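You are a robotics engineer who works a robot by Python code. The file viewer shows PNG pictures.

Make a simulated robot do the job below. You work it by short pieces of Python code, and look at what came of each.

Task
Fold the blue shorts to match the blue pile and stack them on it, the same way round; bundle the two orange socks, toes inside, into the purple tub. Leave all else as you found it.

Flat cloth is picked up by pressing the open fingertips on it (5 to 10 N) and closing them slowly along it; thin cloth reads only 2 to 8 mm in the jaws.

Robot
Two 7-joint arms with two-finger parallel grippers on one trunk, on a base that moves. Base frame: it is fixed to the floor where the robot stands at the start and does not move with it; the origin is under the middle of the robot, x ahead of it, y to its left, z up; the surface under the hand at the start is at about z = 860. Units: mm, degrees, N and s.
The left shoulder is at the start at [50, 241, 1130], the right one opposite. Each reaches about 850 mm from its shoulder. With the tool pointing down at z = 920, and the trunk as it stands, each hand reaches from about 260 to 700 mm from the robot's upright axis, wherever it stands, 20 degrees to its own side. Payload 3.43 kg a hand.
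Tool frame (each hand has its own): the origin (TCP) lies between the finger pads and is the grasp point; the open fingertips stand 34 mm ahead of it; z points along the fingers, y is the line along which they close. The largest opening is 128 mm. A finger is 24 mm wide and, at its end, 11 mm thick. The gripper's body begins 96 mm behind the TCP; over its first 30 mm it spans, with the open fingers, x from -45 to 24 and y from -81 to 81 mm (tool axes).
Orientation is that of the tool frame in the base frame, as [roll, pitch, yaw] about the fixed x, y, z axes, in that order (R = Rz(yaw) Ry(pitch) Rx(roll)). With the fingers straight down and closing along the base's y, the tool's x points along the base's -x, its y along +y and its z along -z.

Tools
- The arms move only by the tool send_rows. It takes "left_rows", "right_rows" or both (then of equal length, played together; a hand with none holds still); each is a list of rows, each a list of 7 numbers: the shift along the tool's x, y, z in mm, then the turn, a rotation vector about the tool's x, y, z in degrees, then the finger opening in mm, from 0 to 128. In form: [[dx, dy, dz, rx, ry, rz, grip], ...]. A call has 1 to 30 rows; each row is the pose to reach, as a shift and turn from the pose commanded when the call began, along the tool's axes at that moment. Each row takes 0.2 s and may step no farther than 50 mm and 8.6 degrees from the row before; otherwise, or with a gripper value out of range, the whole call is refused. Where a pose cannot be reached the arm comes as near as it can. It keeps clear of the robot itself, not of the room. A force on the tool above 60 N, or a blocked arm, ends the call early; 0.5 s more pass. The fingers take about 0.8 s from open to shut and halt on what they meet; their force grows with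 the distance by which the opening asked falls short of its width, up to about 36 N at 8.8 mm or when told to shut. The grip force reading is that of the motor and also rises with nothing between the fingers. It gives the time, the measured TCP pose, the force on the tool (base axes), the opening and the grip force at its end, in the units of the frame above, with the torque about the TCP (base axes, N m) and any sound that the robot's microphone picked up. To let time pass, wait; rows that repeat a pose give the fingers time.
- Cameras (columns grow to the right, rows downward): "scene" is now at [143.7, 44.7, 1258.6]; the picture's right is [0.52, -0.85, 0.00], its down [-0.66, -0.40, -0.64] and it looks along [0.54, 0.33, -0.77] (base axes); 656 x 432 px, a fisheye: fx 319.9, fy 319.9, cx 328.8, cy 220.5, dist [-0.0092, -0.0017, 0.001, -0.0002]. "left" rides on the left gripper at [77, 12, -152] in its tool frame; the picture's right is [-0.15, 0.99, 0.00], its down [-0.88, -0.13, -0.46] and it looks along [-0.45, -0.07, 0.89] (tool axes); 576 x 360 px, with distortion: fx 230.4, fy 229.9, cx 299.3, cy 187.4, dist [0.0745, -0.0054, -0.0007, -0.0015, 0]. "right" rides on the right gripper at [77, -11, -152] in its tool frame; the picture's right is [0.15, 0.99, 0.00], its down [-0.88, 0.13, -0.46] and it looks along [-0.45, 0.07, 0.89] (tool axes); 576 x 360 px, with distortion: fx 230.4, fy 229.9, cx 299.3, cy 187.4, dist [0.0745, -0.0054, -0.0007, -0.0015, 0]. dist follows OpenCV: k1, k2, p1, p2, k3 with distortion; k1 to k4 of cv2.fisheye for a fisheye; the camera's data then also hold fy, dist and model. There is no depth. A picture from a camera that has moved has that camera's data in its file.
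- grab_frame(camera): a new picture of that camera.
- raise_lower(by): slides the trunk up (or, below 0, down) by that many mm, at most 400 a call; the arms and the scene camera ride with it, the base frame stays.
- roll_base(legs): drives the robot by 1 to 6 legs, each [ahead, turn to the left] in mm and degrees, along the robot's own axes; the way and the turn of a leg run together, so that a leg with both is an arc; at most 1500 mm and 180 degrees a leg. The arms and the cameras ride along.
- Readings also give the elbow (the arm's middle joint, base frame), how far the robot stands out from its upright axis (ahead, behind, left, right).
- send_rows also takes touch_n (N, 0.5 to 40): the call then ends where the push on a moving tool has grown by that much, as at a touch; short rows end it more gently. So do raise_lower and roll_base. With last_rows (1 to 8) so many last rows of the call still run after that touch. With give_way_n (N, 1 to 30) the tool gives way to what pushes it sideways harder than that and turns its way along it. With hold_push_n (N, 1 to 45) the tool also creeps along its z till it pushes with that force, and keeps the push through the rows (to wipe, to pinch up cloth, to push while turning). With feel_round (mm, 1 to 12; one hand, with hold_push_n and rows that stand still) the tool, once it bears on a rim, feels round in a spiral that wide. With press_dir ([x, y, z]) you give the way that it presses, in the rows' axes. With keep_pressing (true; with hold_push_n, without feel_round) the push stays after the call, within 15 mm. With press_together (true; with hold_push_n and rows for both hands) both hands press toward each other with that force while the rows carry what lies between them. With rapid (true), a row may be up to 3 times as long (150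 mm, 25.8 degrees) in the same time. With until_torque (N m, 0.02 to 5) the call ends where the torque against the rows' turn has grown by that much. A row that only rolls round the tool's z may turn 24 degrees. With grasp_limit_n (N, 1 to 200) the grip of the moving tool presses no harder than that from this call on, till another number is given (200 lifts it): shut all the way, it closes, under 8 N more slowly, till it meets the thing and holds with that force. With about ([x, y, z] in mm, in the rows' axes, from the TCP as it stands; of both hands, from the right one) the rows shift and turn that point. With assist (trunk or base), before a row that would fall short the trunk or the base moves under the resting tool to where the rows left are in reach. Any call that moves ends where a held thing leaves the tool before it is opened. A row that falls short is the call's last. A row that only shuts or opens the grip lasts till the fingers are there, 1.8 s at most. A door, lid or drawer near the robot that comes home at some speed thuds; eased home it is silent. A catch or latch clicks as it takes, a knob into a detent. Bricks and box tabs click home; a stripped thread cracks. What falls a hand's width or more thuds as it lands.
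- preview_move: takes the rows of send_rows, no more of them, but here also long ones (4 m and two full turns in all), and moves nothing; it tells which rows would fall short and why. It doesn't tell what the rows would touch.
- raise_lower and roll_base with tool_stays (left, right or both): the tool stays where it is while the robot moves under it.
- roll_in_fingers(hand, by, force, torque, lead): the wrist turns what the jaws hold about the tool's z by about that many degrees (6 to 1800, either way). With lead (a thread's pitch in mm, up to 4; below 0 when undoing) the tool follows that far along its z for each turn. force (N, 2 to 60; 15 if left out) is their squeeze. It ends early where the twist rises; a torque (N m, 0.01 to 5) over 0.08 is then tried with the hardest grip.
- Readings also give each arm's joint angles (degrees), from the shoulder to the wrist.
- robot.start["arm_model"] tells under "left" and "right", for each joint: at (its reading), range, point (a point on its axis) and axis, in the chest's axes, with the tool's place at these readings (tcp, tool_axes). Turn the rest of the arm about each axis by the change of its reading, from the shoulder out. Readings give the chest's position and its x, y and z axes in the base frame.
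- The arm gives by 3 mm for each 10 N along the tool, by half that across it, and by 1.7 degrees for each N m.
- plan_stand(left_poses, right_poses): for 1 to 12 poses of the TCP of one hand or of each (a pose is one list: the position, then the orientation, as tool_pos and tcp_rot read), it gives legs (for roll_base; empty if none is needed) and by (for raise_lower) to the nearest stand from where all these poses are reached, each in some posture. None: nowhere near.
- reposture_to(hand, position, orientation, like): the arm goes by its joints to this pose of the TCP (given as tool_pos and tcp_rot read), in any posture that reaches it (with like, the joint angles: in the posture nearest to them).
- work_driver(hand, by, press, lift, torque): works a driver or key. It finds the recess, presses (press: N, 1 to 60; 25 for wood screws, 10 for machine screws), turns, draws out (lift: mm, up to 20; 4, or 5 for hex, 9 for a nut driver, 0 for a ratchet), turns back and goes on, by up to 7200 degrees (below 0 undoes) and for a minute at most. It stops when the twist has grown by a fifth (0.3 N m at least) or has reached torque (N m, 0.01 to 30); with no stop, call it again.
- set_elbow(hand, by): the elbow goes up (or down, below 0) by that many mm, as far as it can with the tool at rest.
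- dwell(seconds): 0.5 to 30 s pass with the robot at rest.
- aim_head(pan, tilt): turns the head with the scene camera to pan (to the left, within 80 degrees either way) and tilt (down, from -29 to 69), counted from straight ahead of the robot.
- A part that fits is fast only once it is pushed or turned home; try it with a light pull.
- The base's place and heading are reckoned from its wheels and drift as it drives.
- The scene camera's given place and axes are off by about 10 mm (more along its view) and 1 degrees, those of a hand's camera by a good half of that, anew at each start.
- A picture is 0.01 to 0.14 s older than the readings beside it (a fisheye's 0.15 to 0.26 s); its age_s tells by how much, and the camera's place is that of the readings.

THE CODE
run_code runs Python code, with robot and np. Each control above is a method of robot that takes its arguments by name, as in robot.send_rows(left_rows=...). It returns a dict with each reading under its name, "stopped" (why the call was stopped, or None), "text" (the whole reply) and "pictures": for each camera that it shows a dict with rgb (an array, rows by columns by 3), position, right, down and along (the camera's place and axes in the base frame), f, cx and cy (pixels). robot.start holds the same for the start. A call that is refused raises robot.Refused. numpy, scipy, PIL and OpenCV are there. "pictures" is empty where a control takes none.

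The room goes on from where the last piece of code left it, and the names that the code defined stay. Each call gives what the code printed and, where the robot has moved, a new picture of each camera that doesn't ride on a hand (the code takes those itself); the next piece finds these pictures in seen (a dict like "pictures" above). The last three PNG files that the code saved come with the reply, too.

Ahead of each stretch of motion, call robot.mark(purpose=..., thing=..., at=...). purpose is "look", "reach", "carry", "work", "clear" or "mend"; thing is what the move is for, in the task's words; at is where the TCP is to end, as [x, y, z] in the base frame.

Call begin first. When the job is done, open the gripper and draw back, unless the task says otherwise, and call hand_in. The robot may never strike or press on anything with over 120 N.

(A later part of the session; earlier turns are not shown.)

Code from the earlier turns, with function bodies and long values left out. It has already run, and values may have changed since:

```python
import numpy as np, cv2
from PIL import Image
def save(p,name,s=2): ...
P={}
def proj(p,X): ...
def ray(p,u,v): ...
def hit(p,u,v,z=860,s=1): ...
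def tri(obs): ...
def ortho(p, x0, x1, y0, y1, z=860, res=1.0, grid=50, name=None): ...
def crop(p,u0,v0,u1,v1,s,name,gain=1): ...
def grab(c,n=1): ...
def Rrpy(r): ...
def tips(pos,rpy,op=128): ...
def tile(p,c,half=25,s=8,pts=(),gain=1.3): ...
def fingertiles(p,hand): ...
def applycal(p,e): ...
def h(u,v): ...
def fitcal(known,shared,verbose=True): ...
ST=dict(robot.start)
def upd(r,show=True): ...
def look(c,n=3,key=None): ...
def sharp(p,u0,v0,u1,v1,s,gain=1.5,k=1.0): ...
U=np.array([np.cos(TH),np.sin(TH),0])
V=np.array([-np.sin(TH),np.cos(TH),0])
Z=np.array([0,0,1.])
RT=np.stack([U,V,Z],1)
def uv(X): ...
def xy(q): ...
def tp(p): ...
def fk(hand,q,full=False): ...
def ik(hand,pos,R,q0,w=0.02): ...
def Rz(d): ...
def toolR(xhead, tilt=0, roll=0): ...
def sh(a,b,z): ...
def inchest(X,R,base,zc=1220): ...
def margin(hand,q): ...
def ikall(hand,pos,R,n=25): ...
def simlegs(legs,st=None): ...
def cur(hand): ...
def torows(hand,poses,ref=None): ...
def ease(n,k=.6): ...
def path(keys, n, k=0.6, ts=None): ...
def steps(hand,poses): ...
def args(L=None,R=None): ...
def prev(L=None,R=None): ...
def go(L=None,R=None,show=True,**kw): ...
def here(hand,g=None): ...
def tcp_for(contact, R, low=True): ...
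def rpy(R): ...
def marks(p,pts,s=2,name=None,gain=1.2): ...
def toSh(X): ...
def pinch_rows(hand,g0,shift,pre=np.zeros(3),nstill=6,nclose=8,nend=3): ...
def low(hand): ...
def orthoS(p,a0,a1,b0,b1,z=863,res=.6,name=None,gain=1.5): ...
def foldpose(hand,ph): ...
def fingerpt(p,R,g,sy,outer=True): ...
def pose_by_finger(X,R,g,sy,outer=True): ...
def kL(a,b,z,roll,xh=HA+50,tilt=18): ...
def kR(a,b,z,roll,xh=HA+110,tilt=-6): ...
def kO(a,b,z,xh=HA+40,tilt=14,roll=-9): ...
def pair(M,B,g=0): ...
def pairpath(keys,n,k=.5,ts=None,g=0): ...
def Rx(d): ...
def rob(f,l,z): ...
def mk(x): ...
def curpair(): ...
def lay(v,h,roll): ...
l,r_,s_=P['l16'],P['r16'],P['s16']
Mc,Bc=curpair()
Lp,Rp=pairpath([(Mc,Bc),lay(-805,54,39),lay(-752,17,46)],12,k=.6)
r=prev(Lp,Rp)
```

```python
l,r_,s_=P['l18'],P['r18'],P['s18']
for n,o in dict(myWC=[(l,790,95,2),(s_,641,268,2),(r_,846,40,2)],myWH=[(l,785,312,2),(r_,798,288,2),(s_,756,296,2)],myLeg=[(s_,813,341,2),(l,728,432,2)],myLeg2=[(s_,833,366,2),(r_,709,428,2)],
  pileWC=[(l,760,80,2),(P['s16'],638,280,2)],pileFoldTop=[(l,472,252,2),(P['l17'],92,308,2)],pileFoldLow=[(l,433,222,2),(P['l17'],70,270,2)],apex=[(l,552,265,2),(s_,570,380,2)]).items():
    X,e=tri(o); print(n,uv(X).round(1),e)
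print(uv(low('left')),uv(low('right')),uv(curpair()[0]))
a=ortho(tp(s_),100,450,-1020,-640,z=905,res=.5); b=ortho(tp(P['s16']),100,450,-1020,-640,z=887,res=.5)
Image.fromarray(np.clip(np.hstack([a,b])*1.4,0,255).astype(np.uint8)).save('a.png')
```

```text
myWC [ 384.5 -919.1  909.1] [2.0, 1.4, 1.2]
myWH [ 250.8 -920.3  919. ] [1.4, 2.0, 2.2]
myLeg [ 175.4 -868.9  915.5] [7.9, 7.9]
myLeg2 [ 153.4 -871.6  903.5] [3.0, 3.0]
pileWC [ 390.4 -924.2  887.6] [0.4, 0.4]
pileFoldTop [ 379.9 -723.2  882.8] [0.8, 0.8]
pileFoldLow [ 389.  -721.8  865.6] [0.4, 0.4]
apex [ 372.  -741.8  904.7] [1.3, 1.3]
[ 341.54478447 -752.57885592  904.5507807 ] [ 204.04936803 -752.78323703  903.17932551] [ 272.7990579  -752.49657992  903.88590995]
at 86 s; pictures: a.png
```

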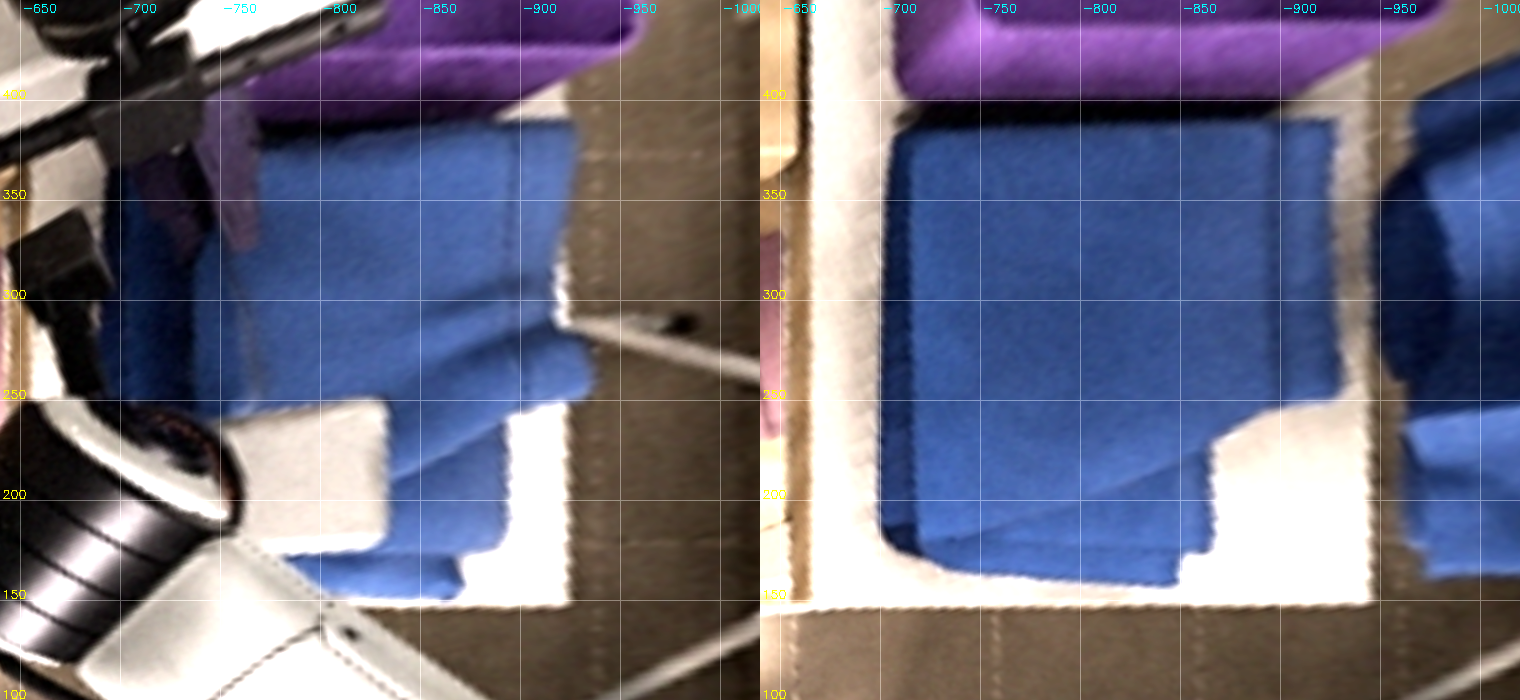

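```python
def release(hd,sy,g1,moves):
    p,R=cur(hd); g0=ST[hd+'_opening']; X=fingerpt(p,R,g0,sy); out=[]
    for f in (.25,.55,.85,1,1):
        out.append(pose_by_finger(X,R,g0+(g1-g0)*f,sy))
    return out
print(cur('left')[1][:,1],cur('right')[1][:,1])
Lp=release('left',-1,44,None); Rp=release('right',-1,44,None)
def back(q,hd):
    p,R,g=q
    R1=(RT@Rx(12)@RT.T)@R; R2=(RT@Rx(26)@RT.T)@R
    return path([q,(p+V*38+Z*10,R,g),(p+V*55+Z*55,R1,g),(p+V*50+Z*140+U*(25 if hd=='left' else -25),R2,g)],11,k=.6)
Lp+=back(Lp[-1],'left'); Rp+=back(Rp[-1],'right')
r=prev(Lp,Rp)
if 'every row' in r['text']:
    robot.mark(purpose="clear",thing="blue shorts",at=Lp[-1][0].round().tolist())
    go(Lp,Rp)
    save(look('scene',2,'s19'),'c.png'); marks(look('left',2,'l19'),[],name='a.png',gain=1.3); marks(look('right',3,'r19'),[],name='b.png',gain=1.3)
```

```text
[ 0.26740664 -0.63507966  0.72468442] [ 0.27326791 -0.63794545  0.71996545]
steps (np.float64(20.6), 4.1) (np.float64(20.6), 4.1)
every row is in reach
t 90.7 stopped None base [168.3, -236.7, -45.5] chest [167.4, -236.4, 1220.4]
  left [602.0, -491.7, 1081.6] [159.3, 11.3, 18.6] F [-0.9, 0.2, 0.7] open 44.4 gf 0.0 q [92.0, 46.9, -78.1, 108.1, 92.1, -79.1, -52.0]
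  right [438.3, -562.1, 1080.8] [159.2, -11.5, 27.8] F [-2.0, 0.2, 0.6] open 44.2 gf 0.1 q [105.5, 25.1, -90.1, 118.9, -98.1, 86.1, 23.6]
at 91 s; pictures: scene, c.png, a.png, b.png
```

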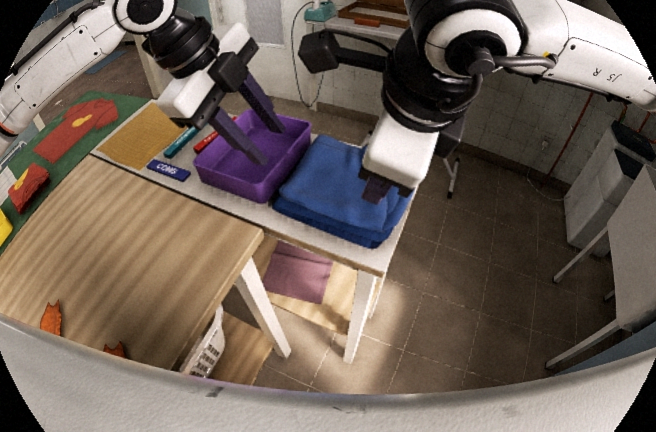

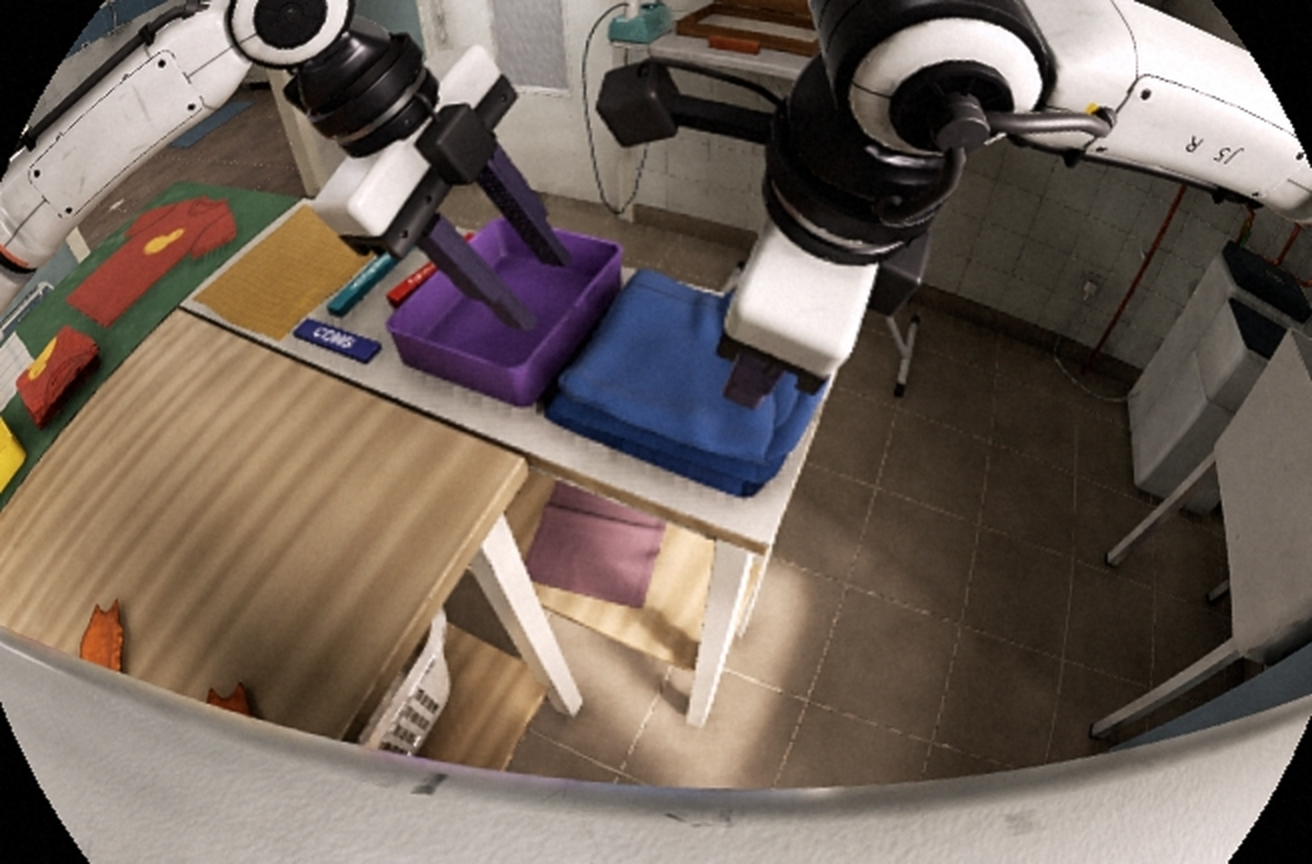

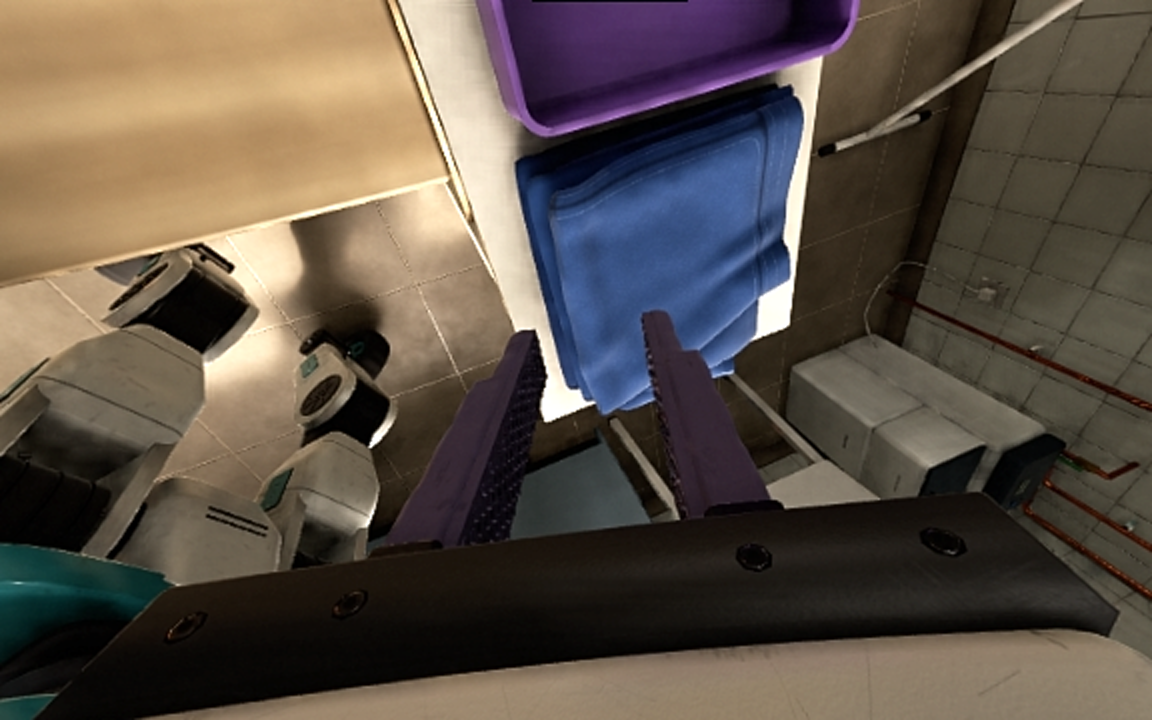

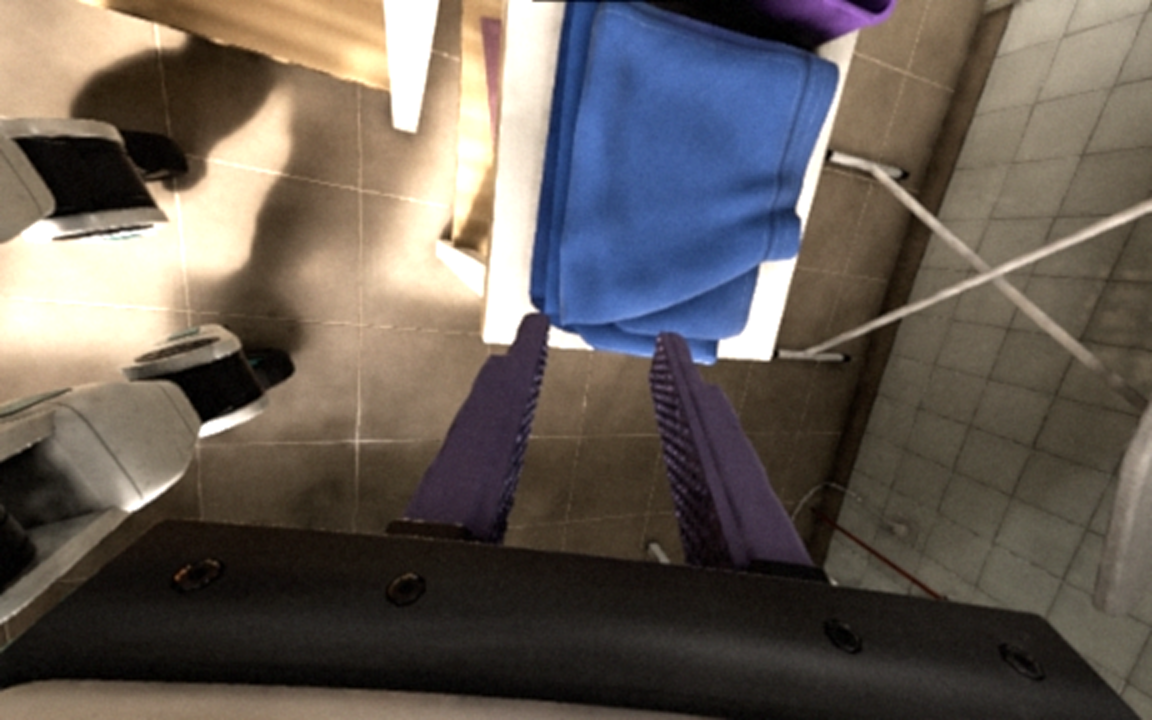

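```python
l,r_,s_=P['l19'],P['r19'],P['s19']
for n,o in dict(myWC=[(l,801,103,2),(s_,641,268,2),(r_,838,68,2)],myWH=[(l,790,279,2),(r_,797,258,2)],foldH=[(l,603,414,2),(r_,563,323,2),(s_,764,461,2)],foldC=[(l,553,200,2),(r_,603,5,2),(s_,559,379,2)],legU=[(l,755,338,2),(r_,743,335,2)],legL=[(l,733,372,2),(r_,716,362,2)],
   ripple=[(l,756,252,2),(r_,772,214,2)]).items():
    X,e=tri(o); print(n,uv(X).round(1),e)
a=ortho(tp(l),100,450,-1000,-660,z=905,res=.55); b=ortho(tp(r_),100,450,-1000,-660,z=905,res=.55)
Image.fromarray(np.clip(np.hstack([a,b])*1.3,0,255).astype(np.uint8)).save('a.png')
ortho(tp(P['s16']),350,700,-1020,-660,z=928,res=.5,name='b.png')
```

```text
myWC [ 383.3 -919.6  909.4] [1.7, 1.4, 1.3]
myWH [ 247.6 -926.   913.4] [1.0, 1.0]
foldH [ 175.9 -731.3  908.6] [2.2, 1.1, 3.2]
foldC [ 371.3 -730.4  914.3] [2.1, 6.0, 5.3]
legU [ 176.  -911.1  890.4] [0.3, 0.3]
legL [ 151.8 -879.8  900.3] [0.8, 0.8]
ripple [ 278.3 -898.2  901.9] [2.0, 2.0]
at 91 s; pictures: a.png, b.png
```

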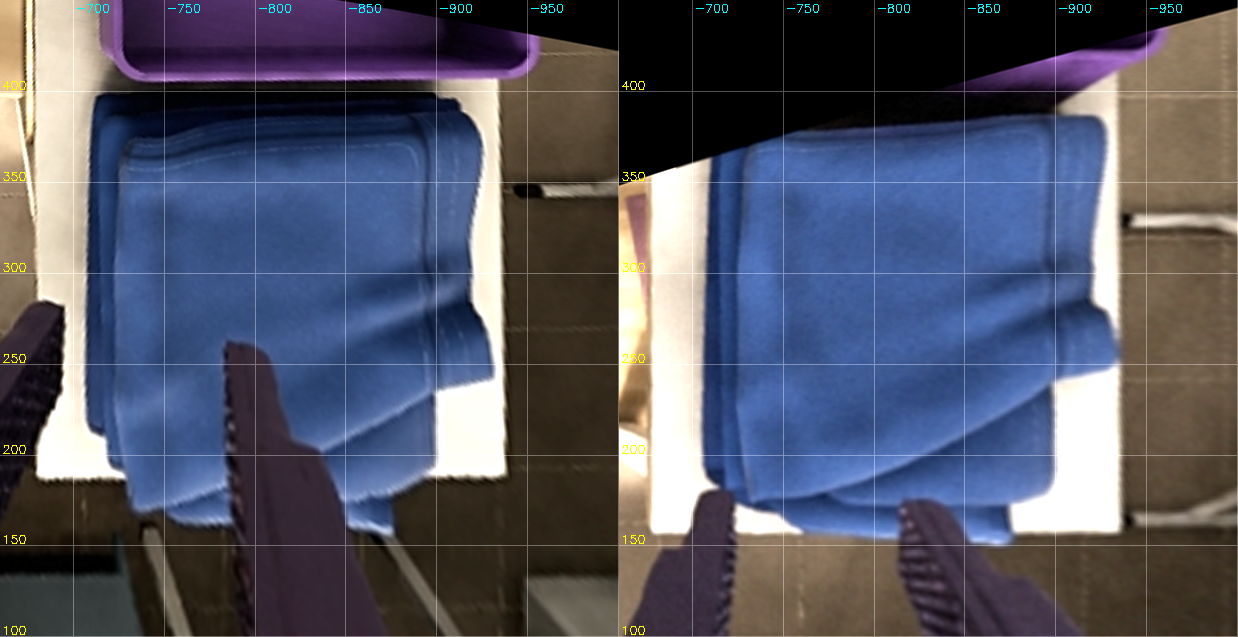

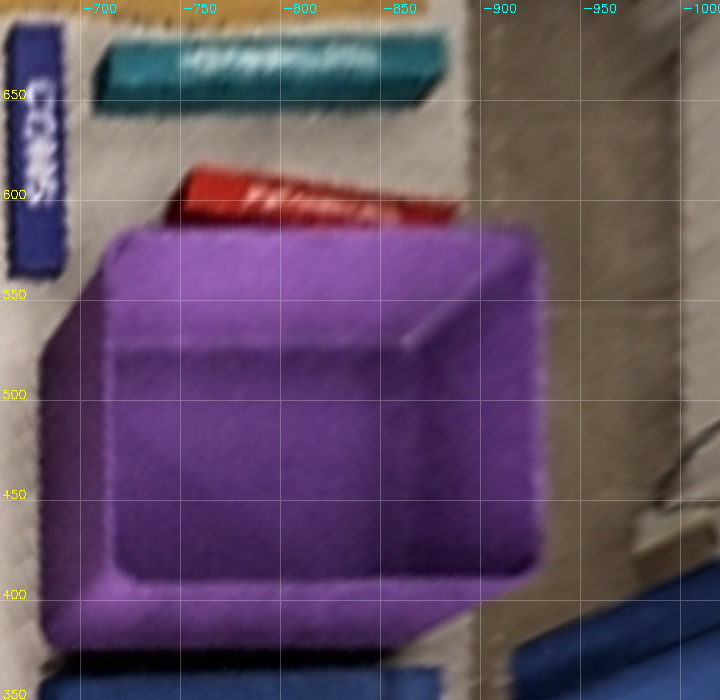

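```python
legs=[[0,42],[80,28]]
q=simlegs(legs); print(uv([q[0],q[1],0]).round(),q[2]-23.1)
robot.mark(purpose="reach",thing="orange socks",at=xy([460,-290,1000]).round().tolist())
r=upd(robot.roll_base(legs=legs))
p=look('scene',4,'s20'); save(p,'c.png'); look('left',2,'l20'); look('right',3,'r20')
ortho(tp(P['r20']),330,800,-420,60,z=866,res=.5,name='a.png'); ortho(tp(P['l20']),330,800,-420,60,z=866,res=.5,name='b.png')
```

```text
[ 139. -301.    0.] 1.3999999999999986
t 94.7 stopped None base [243.0, -218.8, 24.9] chest [246.2, -221.9, 1220.4]
  left [634.8, 99.3, 1081.3] [159.3, 11.4, 89.1] F [-0.7, -0.6, -0.5] open 44.4 gf 0.1 q [91.9, 46.9, -78.0, 108.2, 91.9, -79.0, -51.6]
  right [644.1, -78.3, 1081.0] [159.2, -11.5, 97.8] F [0.3, -1.3, 0.8] open 44.2 gf 0.0 q [105.5, 25.0, -90.1, 118.9, -98.1, 86.2, 23.7]
at 95 s; pictures: scene, c.png, a.png, b.png
```

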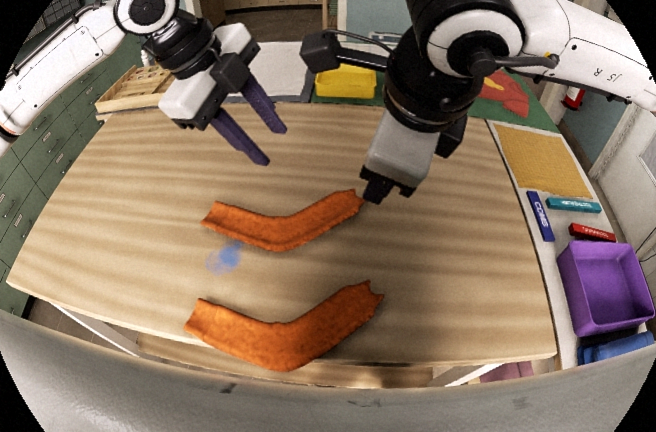

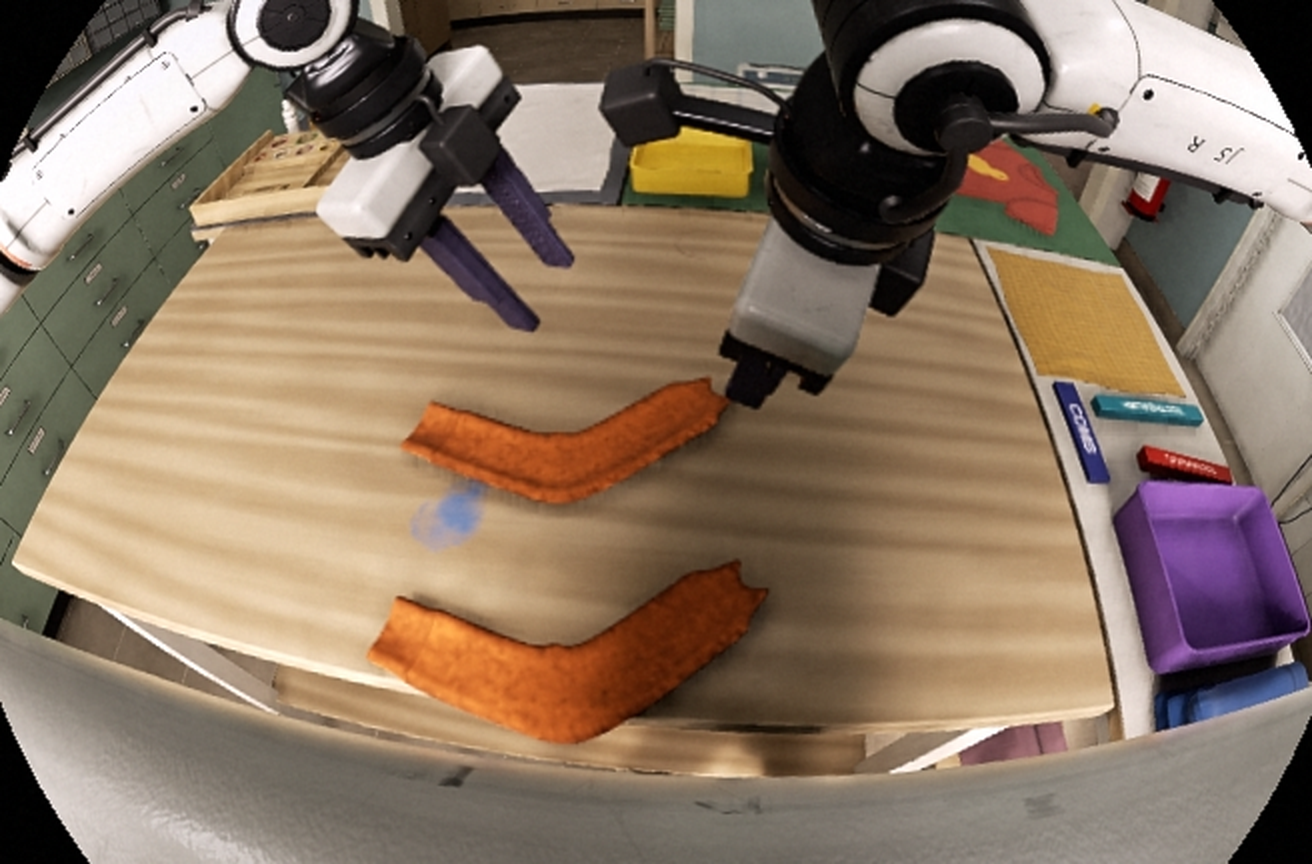

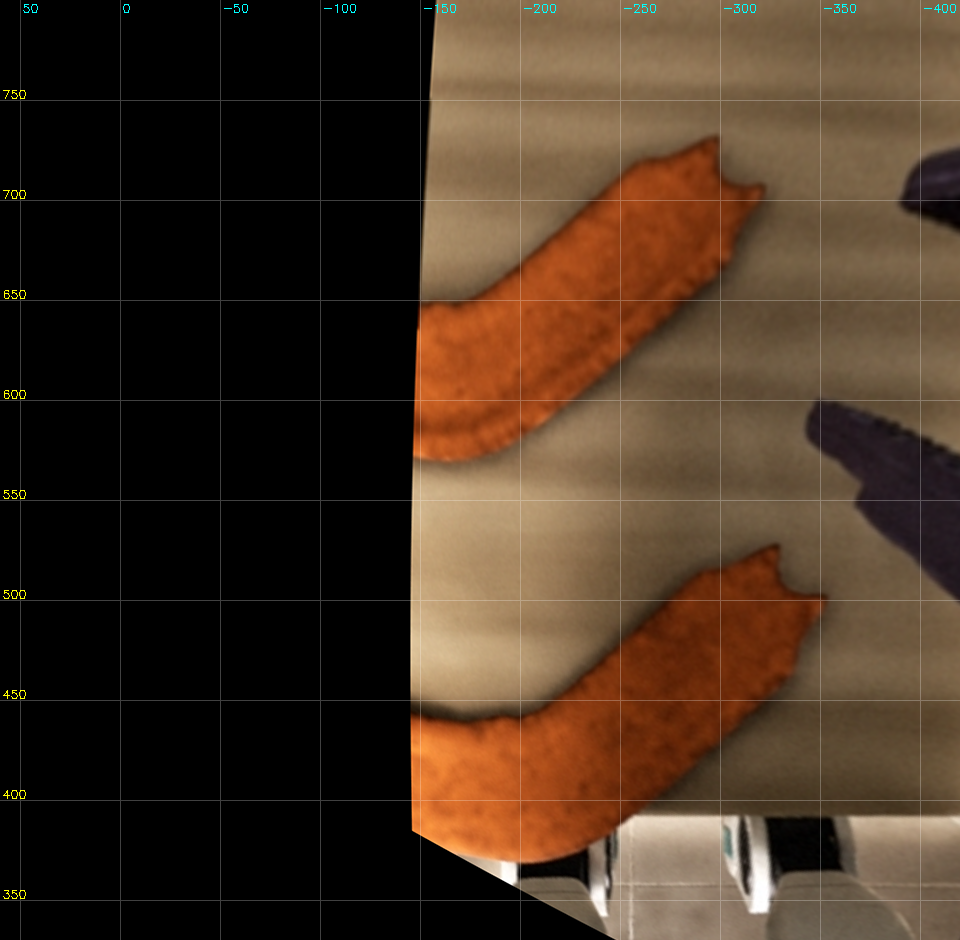

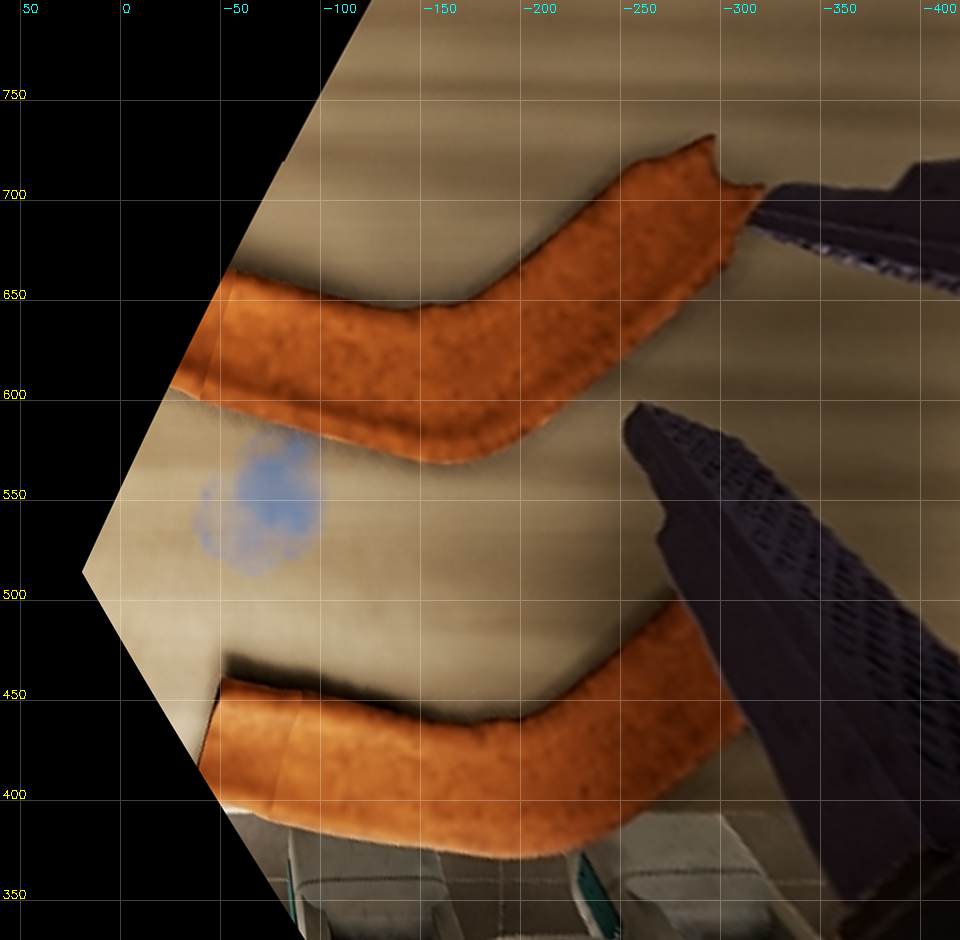

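```python
l,r_,s_=P['l20'],P['r20'],P['s20']
for n,(u_,v_) in dict(Ncuff1=(397,596),Ncuff2=(367,657),Ntoe1=(739,560),Ntoe2=(769,589),Fcuff1=(431,403),Fcuff2=(402,446),Ftoe1=(711,378),Ftoe2=(729,402)).items(): print(n,uv(hit(s_,u_,v_,868,2)).round(1))
def T(u_,v_,z): return xy([u_,v_,z])
H0=23.1
RLs=toolR(H0+79,6); RRs=toolR(H0+132,-6)
GS=36
cl=T(428.5,-68,884); cr=T(481,-306,884)
Lp=path([here('left'),(tcp_for(cl+Z*60+U*25,RLs),RLs,GS),(tcp_for(cl,RLs),RLs,GS)],13,ts=[0,.7,1],k=.6)
Rp=path([here('right'),(tcp_for(cr+Z*60+U*15,RRs),RRs,GS),(tcp_for(cr,RRs),RRs,GS)],13,ts=[0,.75,1],k=.3)
r=prev(Lp,Rp)
if 'every row' in r['text']:
    robot.mark(purpose="reach",thing="orange socks",at=Rp[-1][0].round().tolist())
    go(Lp,Rp)
    save(look('scene',2,'s21'),'c.png'); marks(look('left',2,'l21'),[],name='a.png',gain=1.1); marks(look('right',3,'r21'),[],name='b.png',gain=1.1)
```

```text
Ncuff1 [459.8 -45.8 868. ]
Ncuff2 [401.7 -33.8 868. ]
Ntoe1 [ 523.5 -327.7  868. ]
Ntoe2 [ 498.4 -352.8  868. ]
Fcuff1 [671.7 -14.6 868. ]
Fcuff2 [615.   -0.9 868. ]
Ftoe1 [ 726.3 -297.2  868. ]
Ftoe2 [ 695.5 -315.9  868. ]
steps (np.float64(31.3), 3.4) (np.float64(17.9), 7.7)
every row is in reach
t 98.3 stopped None base [243.2, -218.8, 24.9] chest [246.4, -222.0, 1221.3]
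  left [422.6, 97.0, 920.0] [179.8, 6.1, 102.0] F [0.9, -0.6, -0.5] open 36.4 gf 0.1 q [75.4, 66.7, -90.4, 137.8, 78.8, -79.7, -31.4]
  right [555.6, -89.8, 920.0] [180.0, -6.2, 155.1] F [-0.9, 0.3, -0.6] open 35.3 gf 0.1 q [85.6, 19.6, -98.2, 111.7, -93.6, 77.8, -38.1]
at 98 s; pictures: scene, c.png, a.png, b.png
```

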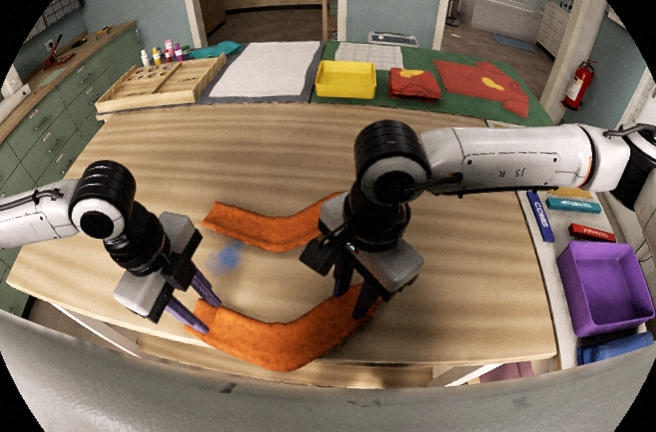

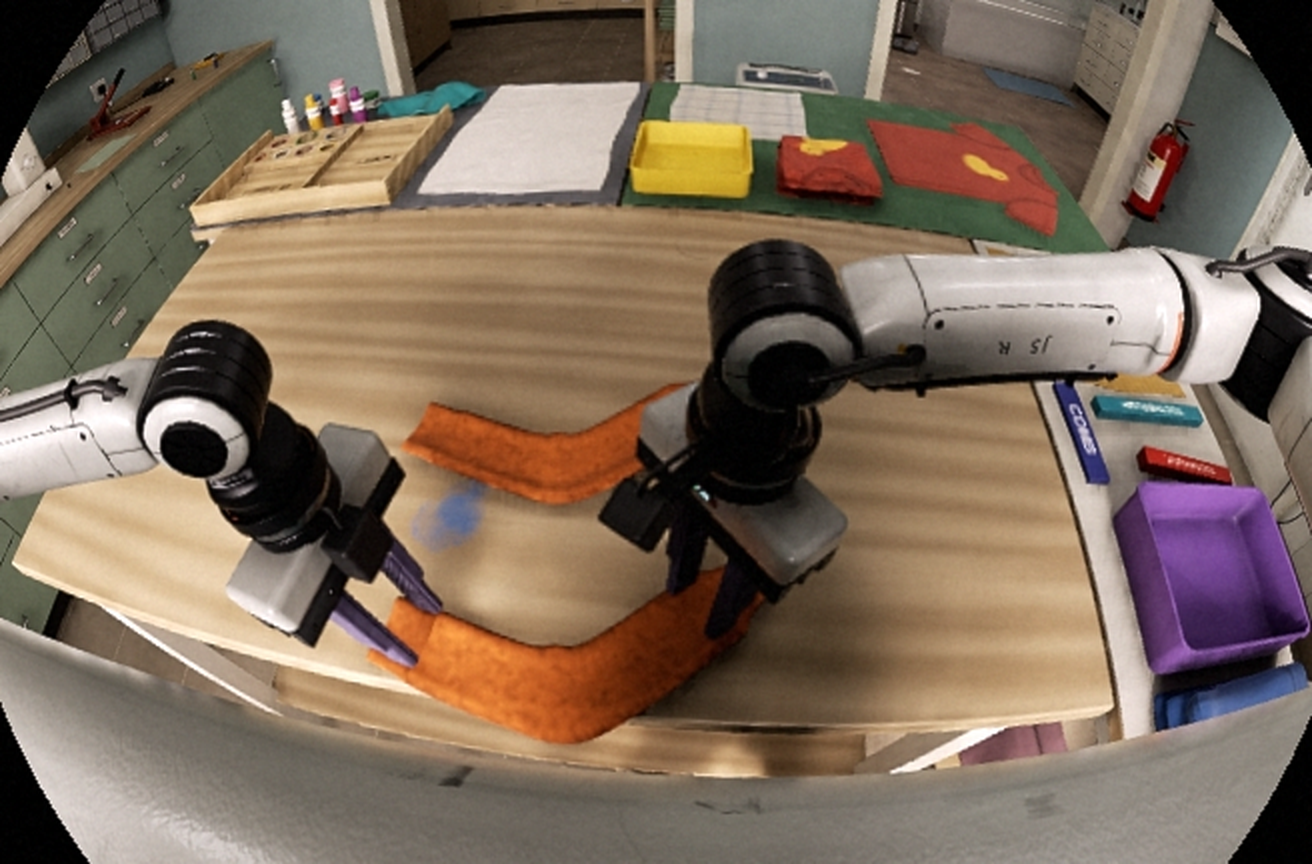

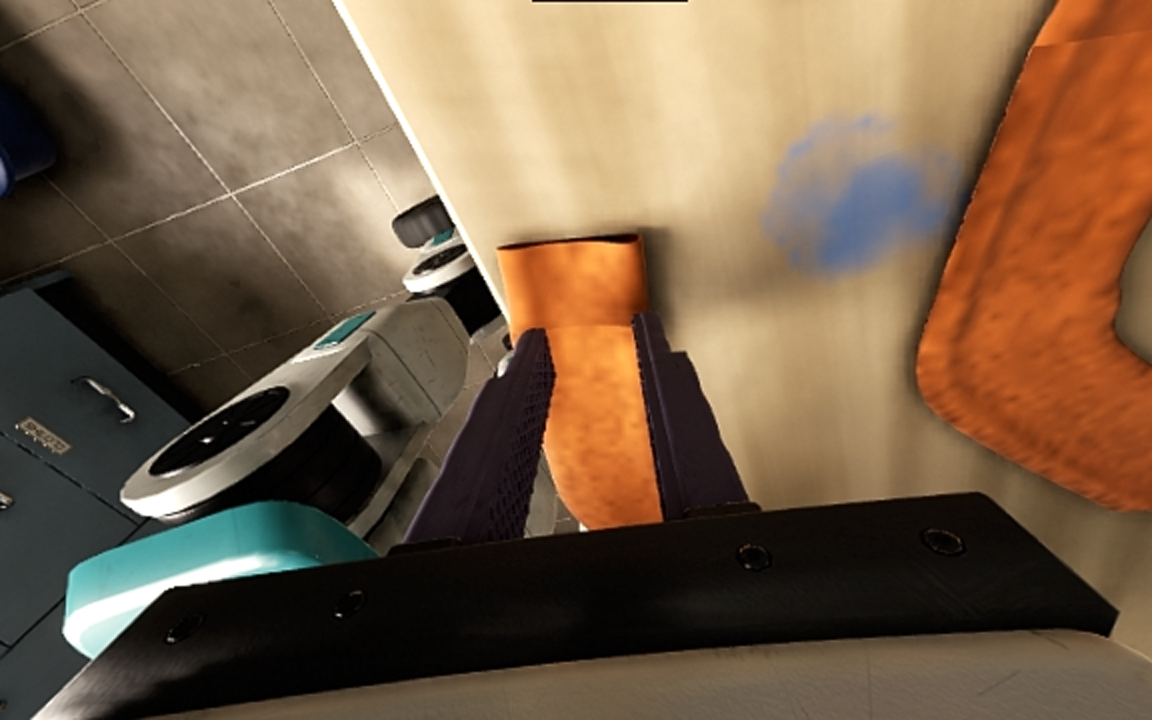

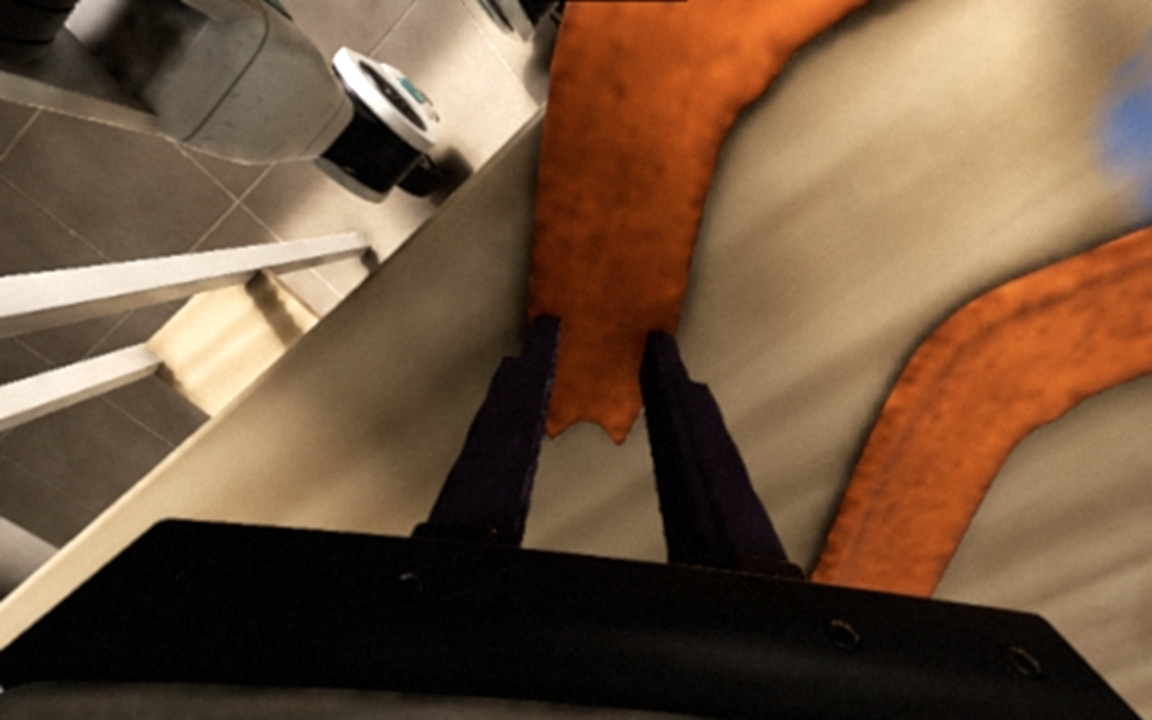

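```python
Lp=pinch_rows('left',GS,np.zeros(3),pre=-3*U-Z*12,nstill=7,nclose=6,nend=4); Rp=pinch_rows('right',GS,np.zeros(3),pre=-Z*12,nstill=7,nclose=6,nend=4)
robot.mark(purpose="reach",thing="orange socks",at=(Rp[-1][0]-Z*9).round().tolist())
go(Lp,Rp,hold_push_n=7)
print(uv(low('left')),uv(low('right')))
save(look('scene',2,'s22'),'c.png'); marks(look('left',2,'l22'),[],name='a.png',gain=1.1); marks(look('right',3,'r22'),[],name='b.png',gain=1.1)
```

```text
t 103.3 stopped None base [243.2, -218.8, 24.9] chest [246.0, -222.5, 1221.3]
  left [420.3, 94.2, 897.1] [179.6, 5.8, 102.1] F [-0.9, -0.6, 6.3] open 3.6 gf 22.3 q [72.0, 65.8, -92.3, 137.1, 73.8, -77.6, -30.5]
  right [553.3, -88.6, 897.0] [179.7, -5.6, 155.0] F [0.4, -0.4, 7.4] open 3.1 gf 35.3 q [83.4, 18.6, -100.3, 110.8, -97.2, 76.1, -37.3]
[425.41453246 -69.95087714 862.06220465] [ 480.06869654 -304.87707598  861.99173744]
at 104 s; pictures: scene, c.png, a.png, b.png
```

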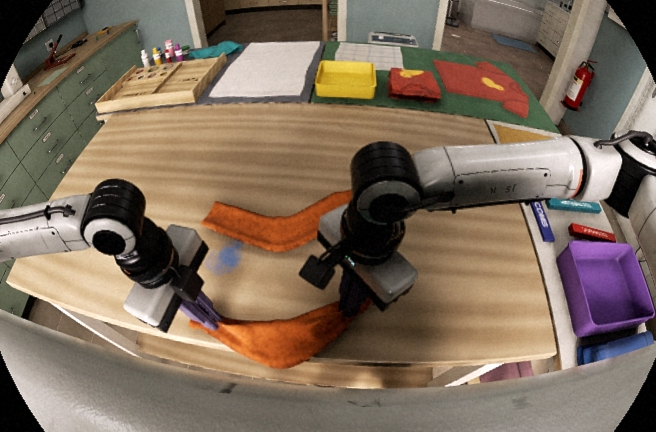

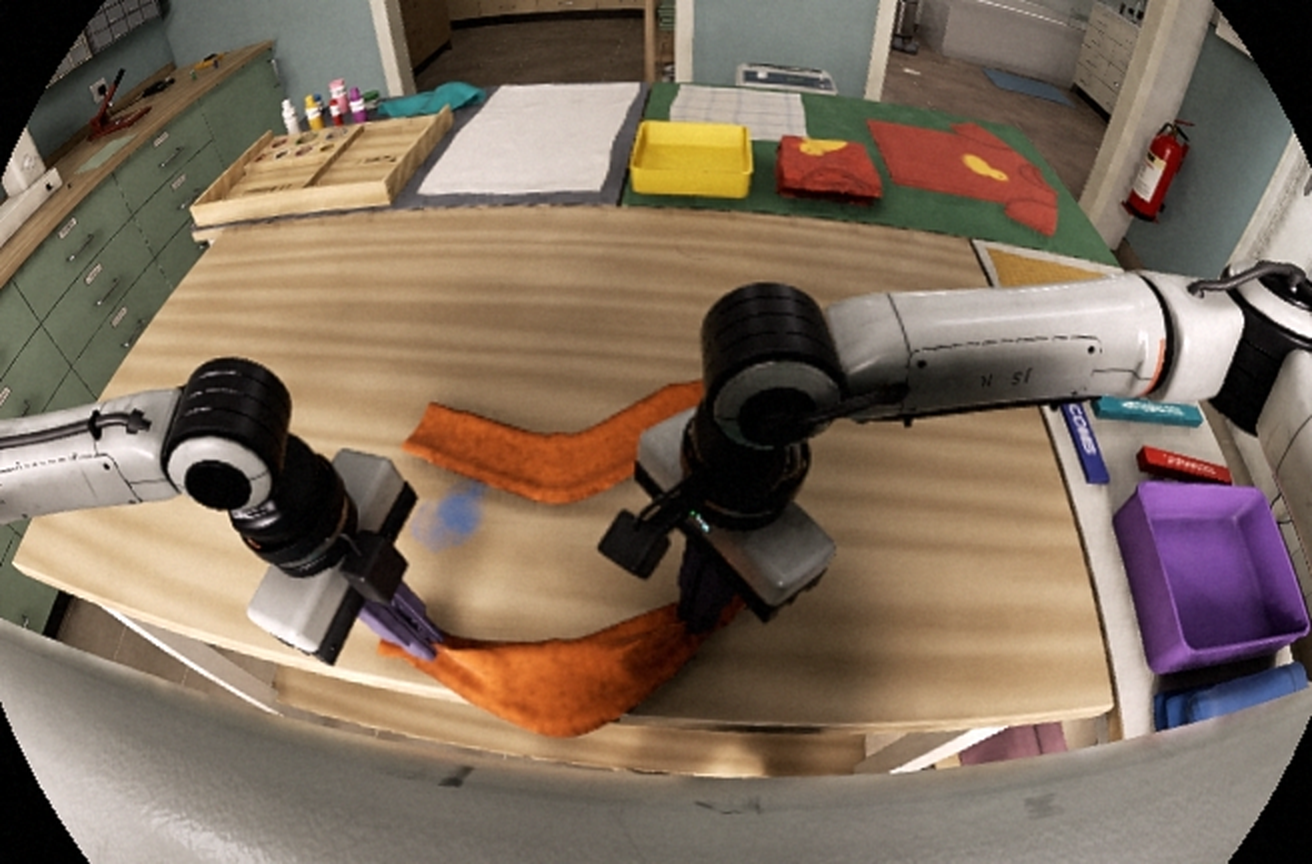

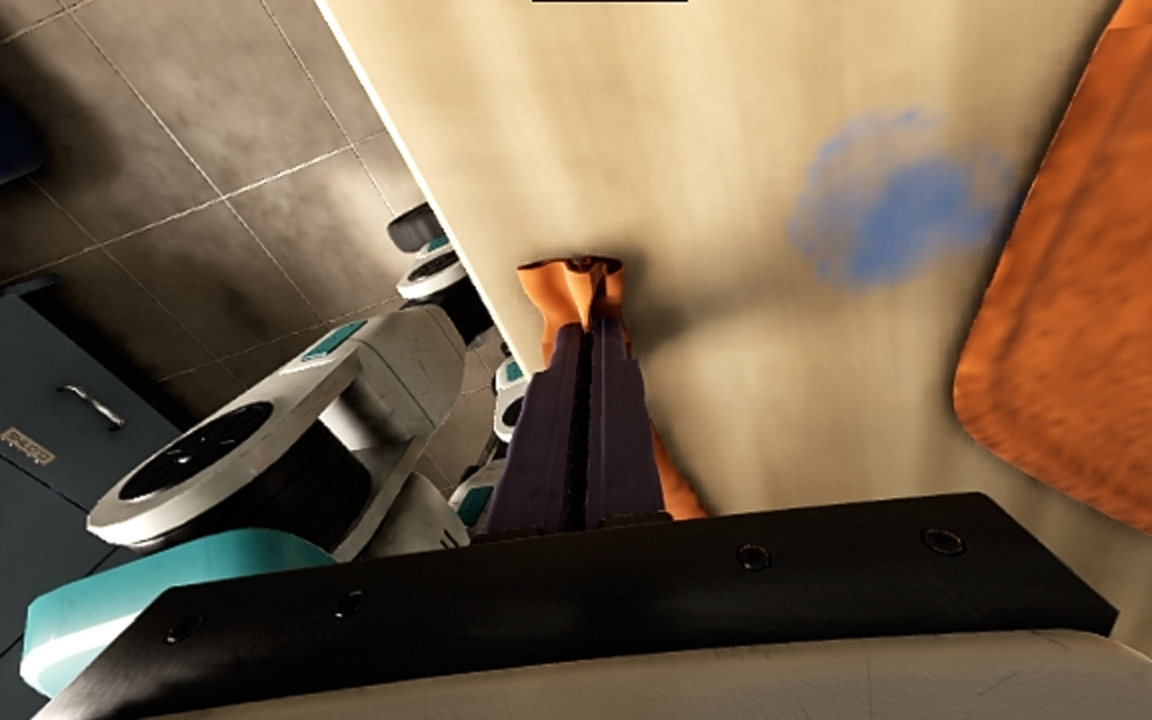

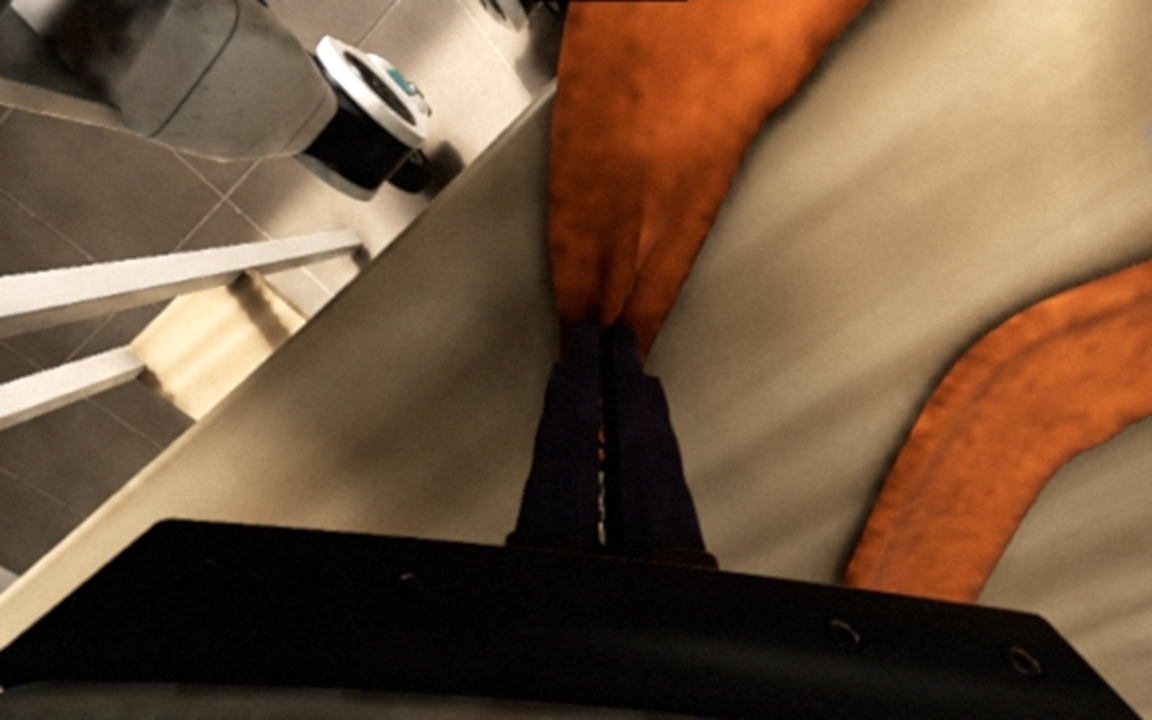

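```python
M0=T(472,-191,862); B0=RT.copy()
REL={hd:(B0.T@(cur(hd)[0]-M0),B0.T@cur(hd)[1]) for hd in('left','right')}
MF=T(680.5,-159,862); BF_=RT@Rz(-1.6)
Lp,Rp=pairpath([(M0,B0),(M0+Z*55+U*20,B0),(M0+Z*80+U*100+V*17,B0),(MF+Z*48-U*20,BF_)],12,k=.6)
r=prev(Lp,Rp)
if 'every row' in r['text']:
    robot.mark(purpose="carry",thing="orange socks",at=pair(MF+Z*14,BF_)[1][0].round().tolist())
    go(Lp,Rp)
    save(look('scene',2,'s23'),'c.png'); marks(look('left',2,'l23'),[],name='a.png',gain=1.1); marks(look('right',3,'r23'),[],name='b.png',gain=1.3)
```

```text
steps (np.float64(30.0), 0.4) (np.float64(30.0), 0.4)
every row is in reach
t 106.5 stopped None base [243.2, -218.8, 24.9] chest [246.4, -222.1, 1220.5]
  left [583.7, 200.2, 941.2] [179.8, 6.0, 100.3] F [0.5, -0.6, -0.1] open 3.6 gf 21.6 q [80.3, 49.8, -84.7, 95.1, 88.6, -85.2, -59.6]
  right [711.7, 13.2, 940.4] [180.0, -5.7, 153.9] F [-1.2, 0.4, 0.3] open 3.1 gf 36.2 q [86.4, 3.8, -93.0, 61.5, -86.2, 83.6, -71.8]
at 107 s; pictures: scene, c.png, a.png, b.png
```

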